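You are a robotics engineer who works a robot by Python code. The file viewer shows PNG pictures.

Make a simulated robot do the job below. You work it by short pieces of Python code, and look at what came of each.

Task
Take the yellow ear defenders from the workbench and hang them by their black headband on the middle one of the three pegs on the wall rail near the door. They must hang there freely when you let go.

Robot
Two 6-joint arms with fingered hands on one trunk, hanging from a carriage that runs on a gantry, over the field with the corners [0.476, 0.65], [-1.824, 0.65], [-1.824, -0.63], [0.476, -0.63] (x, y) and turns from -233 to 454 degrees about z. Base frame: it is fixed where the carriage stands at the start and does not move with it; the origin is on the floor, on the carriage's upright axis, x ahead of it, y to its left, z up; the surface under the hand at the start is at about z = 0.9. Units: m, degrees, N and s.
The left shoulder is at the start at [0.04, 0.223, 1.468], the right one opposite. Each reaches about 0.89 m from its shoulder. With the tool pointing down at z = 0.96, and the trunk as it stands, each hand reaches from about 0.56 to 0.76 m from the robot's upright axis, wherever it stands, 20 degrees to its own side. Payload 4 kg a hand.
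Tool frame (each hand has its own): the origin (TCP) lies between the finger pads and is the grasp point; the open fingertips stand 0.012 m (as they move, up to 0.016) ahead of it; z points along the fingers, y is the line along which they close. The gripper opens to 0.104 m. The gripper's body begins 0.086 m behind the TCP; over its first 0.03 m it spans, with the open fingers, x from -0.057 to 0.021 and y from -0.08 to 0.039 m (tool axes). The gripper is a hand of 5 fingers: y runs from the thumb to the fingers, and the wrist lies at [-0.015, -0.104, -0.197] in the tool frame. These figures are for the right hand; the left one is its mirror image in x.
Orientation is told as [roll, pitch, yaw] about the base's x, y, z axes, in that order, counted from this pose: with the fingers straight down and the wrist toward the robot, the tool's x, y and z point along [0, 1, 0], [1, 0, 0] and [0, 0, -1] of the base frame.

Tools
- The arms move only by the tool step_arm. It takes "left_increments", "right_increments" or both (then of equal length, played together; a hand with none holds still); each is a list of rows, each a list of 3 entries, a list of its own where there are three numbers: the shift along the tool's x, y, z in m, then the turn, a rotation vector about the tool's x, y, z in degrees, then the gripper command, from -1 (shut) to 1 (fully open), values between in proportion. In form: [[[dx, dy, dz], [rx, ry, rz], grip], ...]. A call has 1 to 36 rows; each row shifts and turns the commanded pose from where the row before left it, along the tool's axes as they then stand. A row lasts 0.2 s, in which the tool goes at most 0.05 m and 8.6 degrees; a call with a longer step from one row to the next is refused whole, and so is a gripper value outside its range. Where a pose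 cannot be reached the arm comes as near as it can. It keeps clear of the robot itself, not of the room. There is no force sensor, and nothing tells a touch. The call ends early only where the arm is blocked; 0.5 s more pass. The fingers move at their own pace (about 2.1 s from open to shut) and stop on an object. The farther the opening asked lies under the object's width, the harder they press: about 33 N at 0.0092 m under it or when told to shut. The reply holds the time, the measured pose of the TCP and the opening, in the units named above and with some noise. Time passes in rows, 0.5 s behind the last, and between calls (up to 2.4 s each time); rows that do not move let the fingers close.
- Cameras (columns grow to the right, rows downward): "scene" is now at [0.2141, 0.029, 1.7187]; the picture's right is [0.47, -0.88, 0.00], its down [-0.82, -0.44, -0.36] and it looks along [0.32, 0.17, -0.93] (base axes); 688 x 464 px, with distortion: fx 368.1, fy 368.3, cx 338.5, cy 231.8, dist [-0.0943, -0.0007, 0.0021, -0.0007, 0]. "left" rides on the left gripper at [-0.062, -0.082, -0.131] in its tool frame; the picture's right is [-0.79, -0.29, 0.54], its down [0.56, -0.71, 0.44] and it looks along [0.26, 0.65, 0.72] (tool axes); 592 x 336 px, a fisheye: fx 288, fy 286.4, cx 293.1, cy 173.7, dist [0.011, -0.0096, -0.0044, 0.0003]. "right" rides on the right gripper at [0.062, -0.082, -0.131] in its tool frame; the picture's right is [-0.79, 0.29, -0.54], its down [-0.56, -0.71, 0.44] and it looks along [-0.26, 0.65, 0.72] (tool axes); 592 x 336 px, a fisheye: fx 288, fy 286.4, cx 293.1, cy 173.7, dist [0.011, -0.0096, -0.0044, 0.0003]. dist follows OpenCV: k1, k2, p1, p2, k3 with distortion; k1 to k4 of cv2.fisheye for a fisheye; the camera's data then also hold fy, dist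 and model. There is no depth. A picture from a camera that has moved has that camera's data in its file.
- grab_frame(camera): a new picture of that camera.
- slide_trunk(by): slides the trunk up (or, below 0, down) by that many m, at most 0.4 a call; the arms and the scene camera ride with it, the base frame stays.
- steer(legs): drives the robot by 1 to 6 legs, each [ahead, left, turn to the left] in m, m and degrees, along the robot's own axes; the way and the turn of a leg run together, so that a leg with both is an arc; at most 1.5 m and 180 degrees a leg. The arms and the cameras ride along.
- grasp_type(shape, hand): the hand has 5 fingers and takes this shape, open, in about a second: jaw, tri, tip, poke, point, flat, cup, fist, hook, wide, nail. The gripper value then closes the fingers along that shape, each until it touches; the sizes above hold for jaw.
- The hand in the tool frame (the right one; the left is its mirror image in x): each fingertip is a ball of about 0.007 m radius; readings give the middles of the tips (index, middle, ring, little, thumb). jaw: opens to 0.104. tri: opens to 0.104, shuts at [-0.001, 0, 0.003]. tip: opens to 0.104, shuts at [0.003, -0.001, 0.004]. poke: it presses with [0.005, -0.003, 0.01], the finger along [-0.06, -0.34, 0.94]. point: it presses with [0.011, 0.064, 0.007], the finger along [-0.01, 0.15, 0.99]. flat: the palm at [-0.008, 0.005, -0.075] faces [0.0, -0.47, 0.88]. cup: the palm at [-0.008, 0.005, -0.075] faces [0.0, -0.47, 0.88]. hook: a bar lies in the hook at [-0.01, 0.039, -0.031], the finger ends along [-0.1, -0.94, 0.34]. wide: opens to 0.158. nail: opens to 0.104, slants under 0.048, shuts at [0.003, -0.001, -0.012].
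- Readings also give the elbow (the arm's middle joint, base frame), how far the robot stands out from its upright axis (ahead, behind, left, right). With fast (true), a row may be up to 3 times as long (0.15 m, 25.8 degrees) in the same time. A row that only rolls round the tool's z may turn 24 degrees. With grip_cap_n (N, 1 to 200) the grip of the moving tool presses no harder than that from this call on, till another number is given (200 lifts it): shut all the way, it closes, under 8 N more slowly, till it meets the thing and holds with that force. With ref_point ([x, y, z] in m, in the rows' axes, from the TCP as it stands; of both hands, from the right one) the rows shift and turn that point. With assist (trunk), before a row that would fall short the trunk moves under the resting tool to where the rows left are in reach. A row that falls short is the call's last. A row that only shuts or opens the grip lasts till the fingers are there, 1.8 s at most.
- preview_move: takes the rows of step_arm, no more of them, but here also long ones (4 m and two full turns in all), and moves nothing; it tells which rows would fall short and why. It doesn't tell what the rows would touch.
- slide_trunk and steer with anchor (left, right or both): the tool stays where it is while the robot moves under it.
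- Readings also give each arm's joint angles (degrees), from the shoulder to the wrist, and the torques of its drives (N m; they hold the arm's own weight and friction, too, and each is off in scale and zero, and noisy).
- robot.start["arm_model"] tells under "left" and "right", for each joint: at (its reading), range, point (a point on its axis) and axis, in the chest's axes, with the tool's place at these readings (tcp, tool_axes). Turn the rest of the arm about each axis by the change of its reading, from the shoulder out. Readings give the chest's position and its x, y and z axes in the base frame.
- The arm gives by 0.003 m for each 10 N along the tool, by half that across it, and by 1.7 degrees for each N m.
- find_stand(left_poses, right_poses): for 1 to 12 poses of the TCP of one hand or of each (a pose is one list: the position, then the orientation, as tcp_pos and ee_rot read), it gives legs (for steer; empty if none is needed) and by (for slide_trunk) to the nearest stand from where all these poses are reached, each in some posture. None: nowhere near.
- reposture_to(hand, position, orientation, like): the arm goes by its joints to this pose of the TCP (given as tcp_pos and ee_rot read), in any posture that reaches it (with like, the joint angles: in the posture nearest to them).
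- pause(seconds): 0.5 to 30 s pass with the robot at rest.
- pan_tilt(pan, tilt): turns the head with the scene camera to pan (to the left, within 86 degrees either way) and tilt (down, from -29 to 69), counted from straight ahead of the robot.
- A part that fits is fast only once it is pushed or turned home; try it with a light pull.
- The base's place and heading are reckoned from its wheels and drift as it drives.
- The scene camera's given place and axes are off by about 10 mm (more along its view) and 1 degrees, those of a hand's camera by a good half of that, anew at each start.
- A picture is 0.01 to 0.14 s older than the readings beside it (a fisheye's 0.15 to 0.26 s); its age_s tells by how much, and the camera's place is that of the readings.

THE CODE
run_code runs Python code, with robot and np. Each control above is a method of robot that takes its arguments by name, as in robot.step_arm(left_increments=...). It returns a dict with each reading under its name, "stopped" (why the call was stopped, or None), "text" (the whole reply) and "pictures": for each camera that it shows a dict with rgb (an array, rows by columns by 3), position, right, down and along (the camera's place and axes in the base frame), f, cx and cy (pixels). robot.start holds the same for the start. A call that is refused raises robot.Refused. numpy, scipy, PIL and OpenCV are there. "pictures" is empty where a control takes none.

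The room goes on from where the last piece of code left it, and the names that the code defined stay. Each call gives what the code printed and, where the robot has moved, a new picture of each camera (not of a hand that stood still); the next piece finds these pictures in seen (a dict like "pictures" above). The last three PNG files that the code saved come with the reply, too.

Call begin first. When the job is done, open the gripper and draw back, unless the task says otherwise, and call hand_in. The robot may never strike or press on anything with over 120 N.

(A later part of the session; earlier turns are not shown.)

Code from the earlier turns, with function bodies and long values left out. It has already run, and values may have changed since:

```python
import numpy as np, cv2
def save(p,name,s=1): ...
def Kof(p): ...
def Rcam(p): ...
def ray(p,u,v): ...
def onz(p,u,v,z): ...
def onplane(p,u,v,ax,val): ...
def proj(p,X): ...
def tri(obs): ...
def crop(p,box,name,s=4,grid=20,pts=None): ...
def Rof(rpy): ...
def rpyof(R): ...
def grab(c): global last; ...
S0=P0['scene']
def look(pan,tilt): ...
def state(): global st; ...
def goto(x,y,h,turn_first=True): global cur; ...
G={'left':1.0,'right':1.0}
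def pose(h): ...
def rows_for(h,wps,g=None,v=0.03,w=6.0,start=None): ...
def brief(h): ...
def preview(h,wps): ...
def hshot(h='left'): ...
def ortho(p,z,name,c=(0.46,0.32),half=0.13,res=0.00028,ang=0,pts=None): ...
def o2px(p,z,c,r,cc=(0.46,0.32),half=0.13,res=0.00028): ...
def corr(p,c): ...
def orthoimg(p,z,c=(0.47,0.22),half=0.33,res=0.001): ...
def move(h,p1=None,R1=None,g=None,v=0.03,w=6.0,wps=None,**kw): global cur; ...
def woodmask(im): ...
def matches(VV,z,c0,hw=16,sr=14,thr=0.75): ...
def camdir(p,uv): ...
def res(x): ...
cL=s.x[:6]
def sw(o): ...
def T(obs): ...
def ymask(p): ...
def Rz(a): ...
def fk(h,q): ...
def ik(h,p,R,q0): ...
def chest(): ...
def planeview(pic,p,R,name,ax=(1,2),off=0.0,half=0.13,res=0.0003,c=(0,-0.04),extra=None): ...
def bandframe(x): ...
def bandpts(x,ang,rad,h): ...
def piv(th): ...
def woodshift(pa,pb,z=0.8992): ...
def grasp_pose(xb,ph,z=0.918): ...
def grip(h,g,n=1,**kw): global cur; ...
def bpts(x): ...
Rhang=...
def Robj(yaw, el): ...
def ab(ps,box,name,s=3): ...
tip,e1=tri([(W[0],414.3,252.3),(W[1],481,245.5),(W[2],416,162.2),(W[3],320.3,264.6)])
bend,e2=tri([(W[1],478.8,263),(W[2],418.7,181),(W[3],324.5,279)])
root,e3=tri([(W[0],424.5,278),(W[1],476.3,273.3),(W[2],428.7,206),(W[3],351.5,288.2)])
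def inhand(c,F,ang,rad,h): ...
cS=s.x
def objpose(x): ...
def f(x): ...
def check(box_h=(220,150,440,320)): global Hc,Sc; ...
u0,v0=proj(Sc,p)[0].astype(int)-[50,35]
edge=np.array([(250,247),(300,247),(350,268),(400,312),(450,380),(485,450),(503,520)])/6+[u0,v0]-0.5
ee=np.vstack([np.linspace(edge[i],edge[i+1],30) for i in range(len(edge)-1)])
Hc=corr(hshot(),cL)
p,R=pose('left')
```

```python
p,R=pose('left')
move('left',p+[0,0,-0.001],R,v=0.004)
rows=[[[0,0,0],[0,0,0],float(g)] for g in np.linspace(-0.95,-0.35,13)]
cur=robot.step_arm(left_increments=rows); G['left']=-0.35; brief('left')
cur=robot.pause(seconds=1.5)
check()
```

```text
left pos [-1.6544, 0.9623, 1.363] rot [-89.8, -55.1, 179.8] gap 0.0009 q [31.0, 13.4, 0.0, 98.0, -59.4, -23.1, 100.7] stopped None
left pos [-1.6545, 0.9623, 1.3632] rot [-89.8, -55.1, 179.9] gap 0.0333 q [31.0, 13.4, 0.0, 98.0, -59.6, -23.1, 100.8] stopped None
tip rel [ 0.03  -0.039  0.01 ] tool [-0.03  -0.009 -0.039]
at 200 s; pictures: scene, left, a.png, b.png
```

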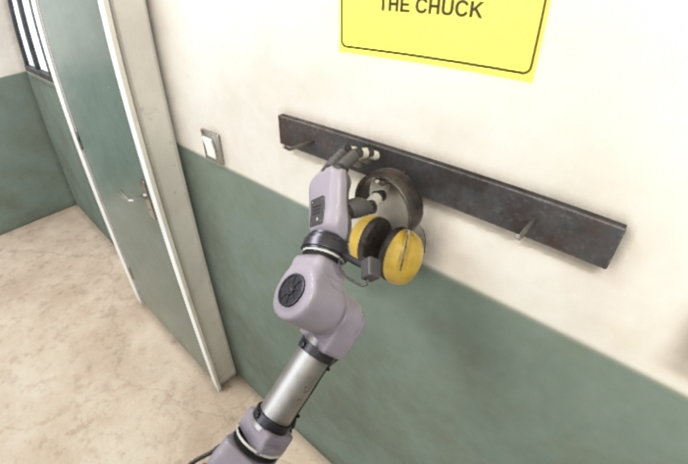

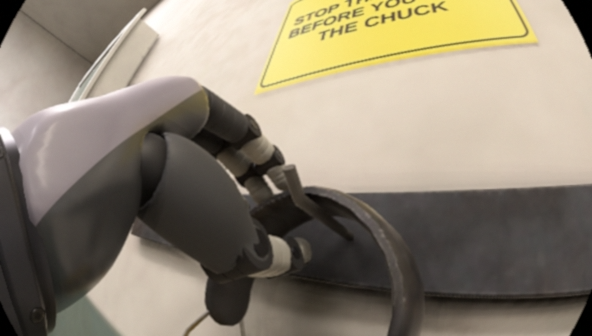

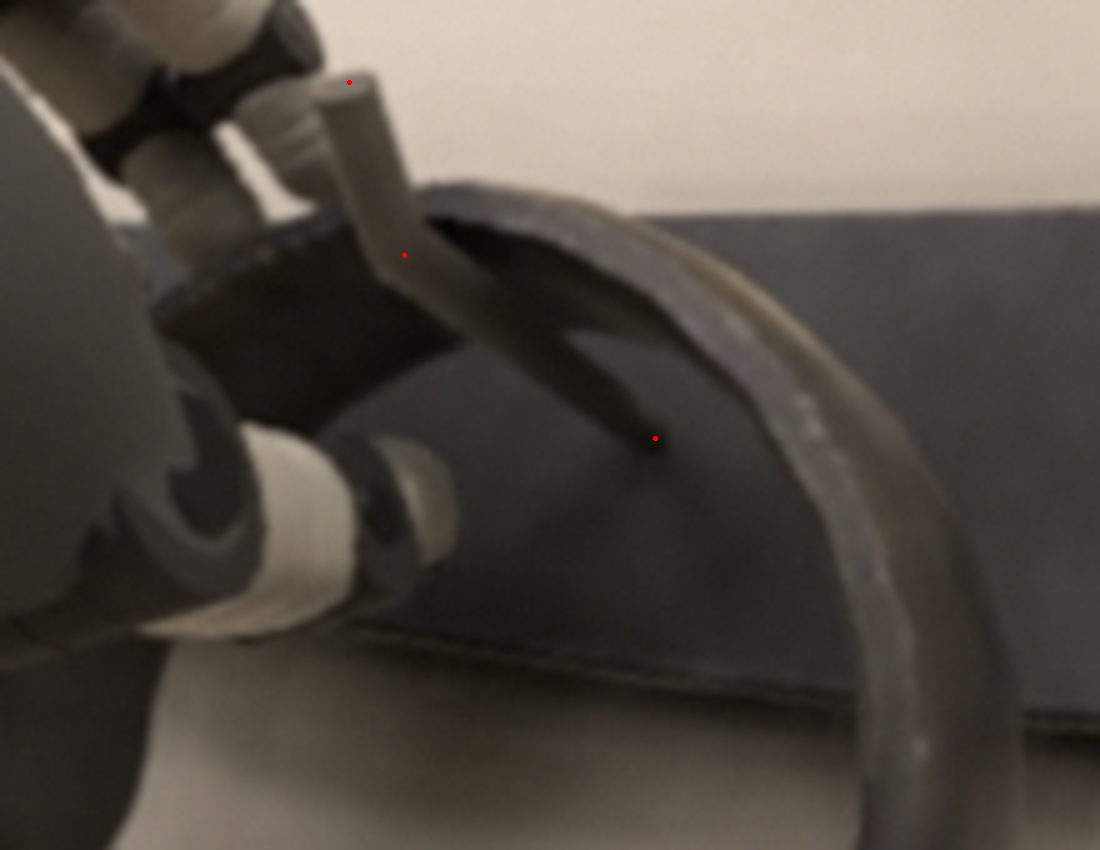

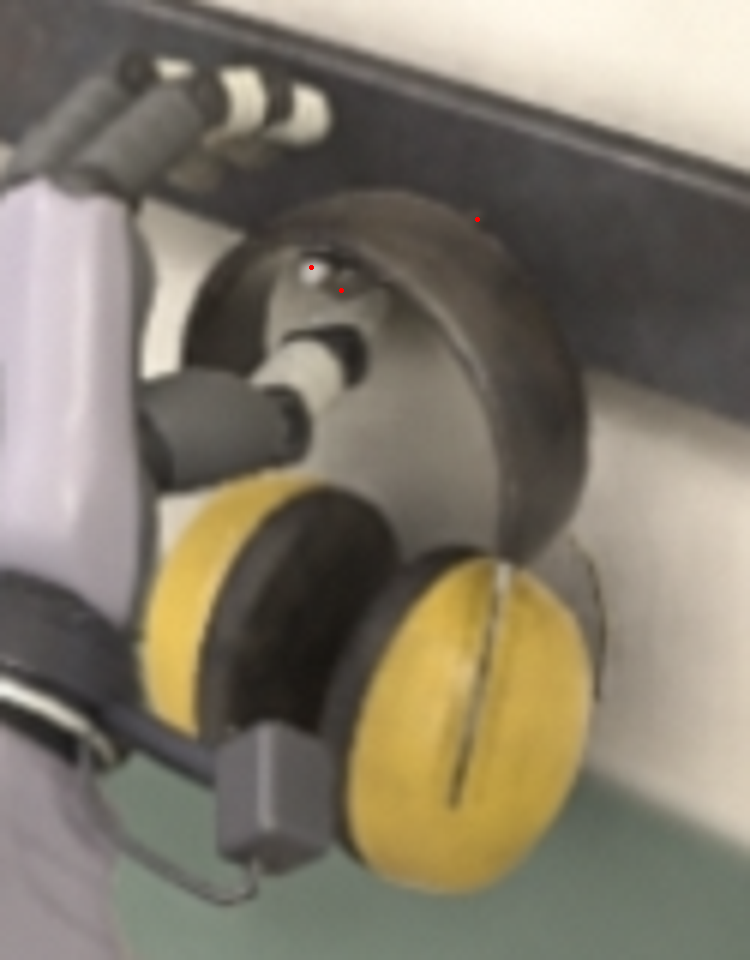

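```python
p,R=pose('left')
move('left',p+[-0.002,-0.07,0],R,v=0.007)
move('left',p+[-0.01,-0.14,-0.02],R,v=0.015)
grip('left',1,1)
goto(cur['robot x, y, heading'][0],0.18,cur['robot x, y, heading'][2])
cur=robot.pause(seconds=3)
Fa=corr(grab('scene'),cS); Fh=corr(grab('left'),cL)
u,v=proj(Fa,bend)[0].astype(int)
crop(Fa,(u-70,v-40,u+70,v+110),'a.png',6,0)
```

```text
left pos [-1.655, 0.8915, 1.3612] rot [-89.8, -55.1, 179.9] gap 0.034 q [21.8, 16.6, 0.0, 114.4, -48.8, -30.1, 91.4] stopped None
left pos [-1.666, 0.823, 1.3432] rot [-89.9, -55.1, 179.9] gap 0.034 q [7.3, 30.2, 0.0, 125.7, -53.4, -38.0, 107.7] stopped None
left pos [-1.6659, 0.8234, 1.3431] rot [-89.8, -55.1, 179.9] gap 0.0979 q [7.3, 30.1, 0.0, 125.6, -53.4, -37.9, 107.6] stopped None
[[-0.0112, 0.0598, 0.0029], [0.01, 0.0591, 0.0035], [0.0305, 0.0585, -0.0002], [0.0552, 0.0548, -0.0183], [0.0003, -0.0592, 0.0011]]
goto [-1.2873, 0.178, 89.9] None
at 215 s; pictures: scene, right, left, a.png
```

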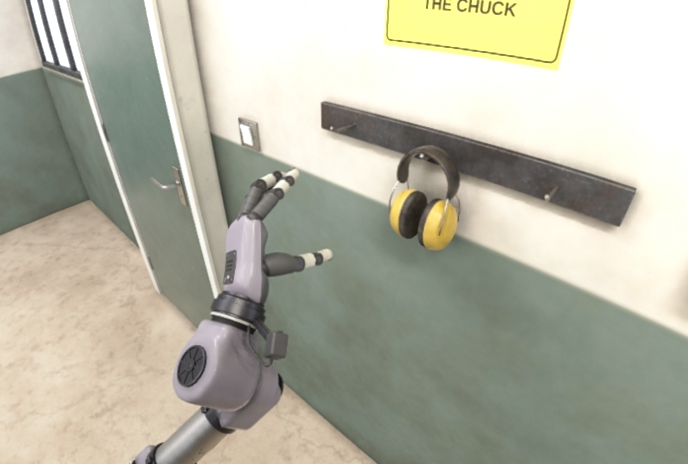

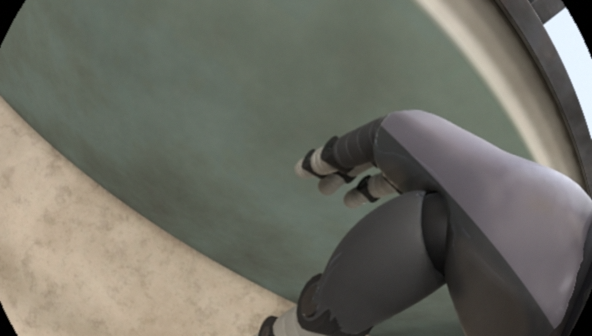

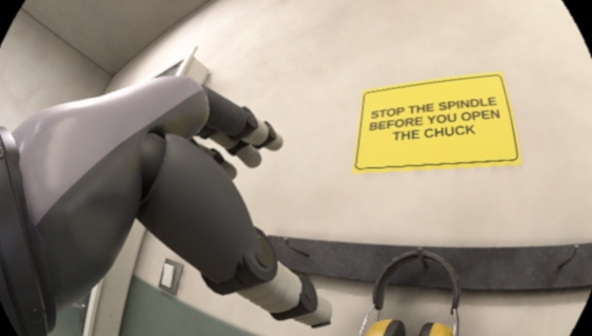

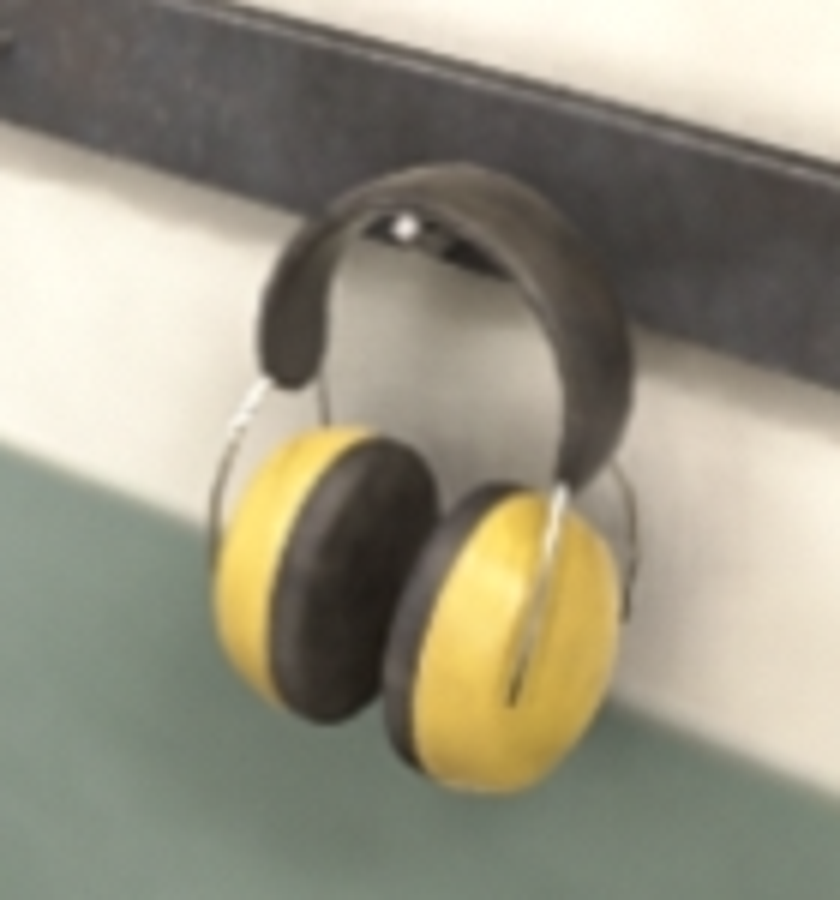

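```python
cur=robot.pause(seconds=4)
fr=[]
for i in range(3):
    fr.append(grab('scene')); robot.pause(seconds=0.5)
def yc(p):
    m=ymask(p)[170:270,370:480]; ys,xs=np.nonzero(m); return round(xs.mean(),2),round(ys.mean(),2),len(xs)
print([yc(f) for f in [Fa]+fr])
pB2=look(-84,24)
pts=[[0.655,0.44,0.9],[0.66,0.239,1.021],[0.653,0.351,0.933],onz(S0,203,38,1.12),onz(S0,160,178,0.92),onz(S0,268,296,0.94)]
u,v=proj(pB2,[0.45,0.1,0.95])[0].astype(int)
crop(pB2,(u-170,v-80,u+170,v+70),'a.png',4,0,pts[:3]+pts[4:])
pEnd=look(35,30)
```

```text
[(np.float64(60.95), np.float64(54.07), 1153), (np.float64(60.98), np.float64(54.1), 1157), (np.float64(60.94), np.float64(54.03), 1157), (np.float64(60.93), np.float64(54.02), 1170)]
at 232 s; pictures: scene, a.png
```

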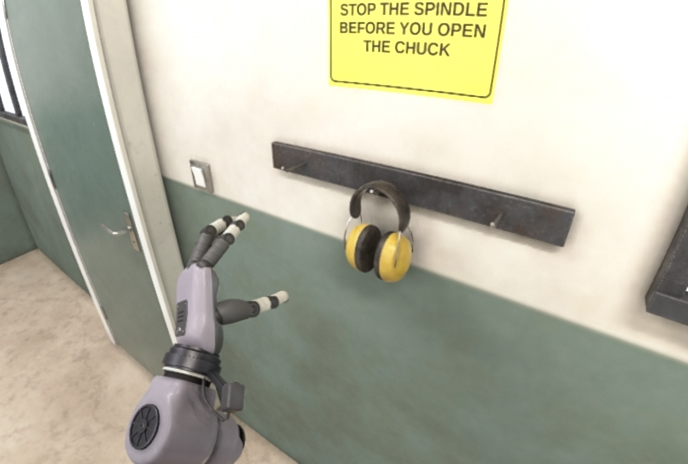

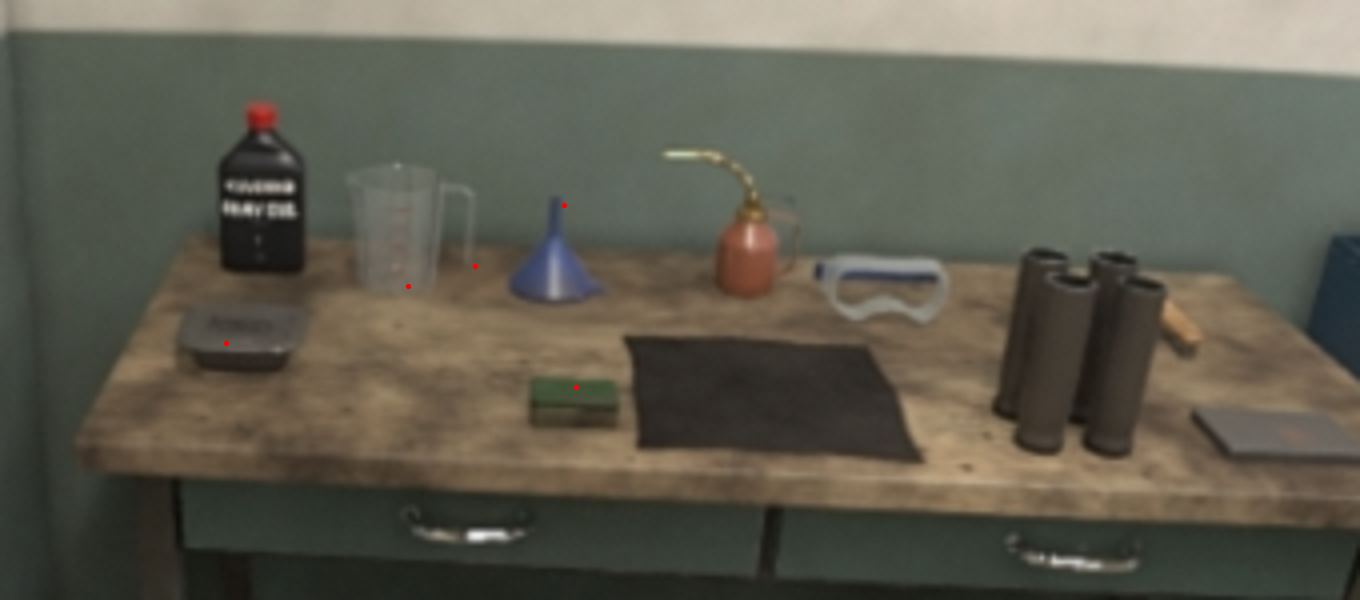

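Request:
hand_in()

```text
Handed in.
```

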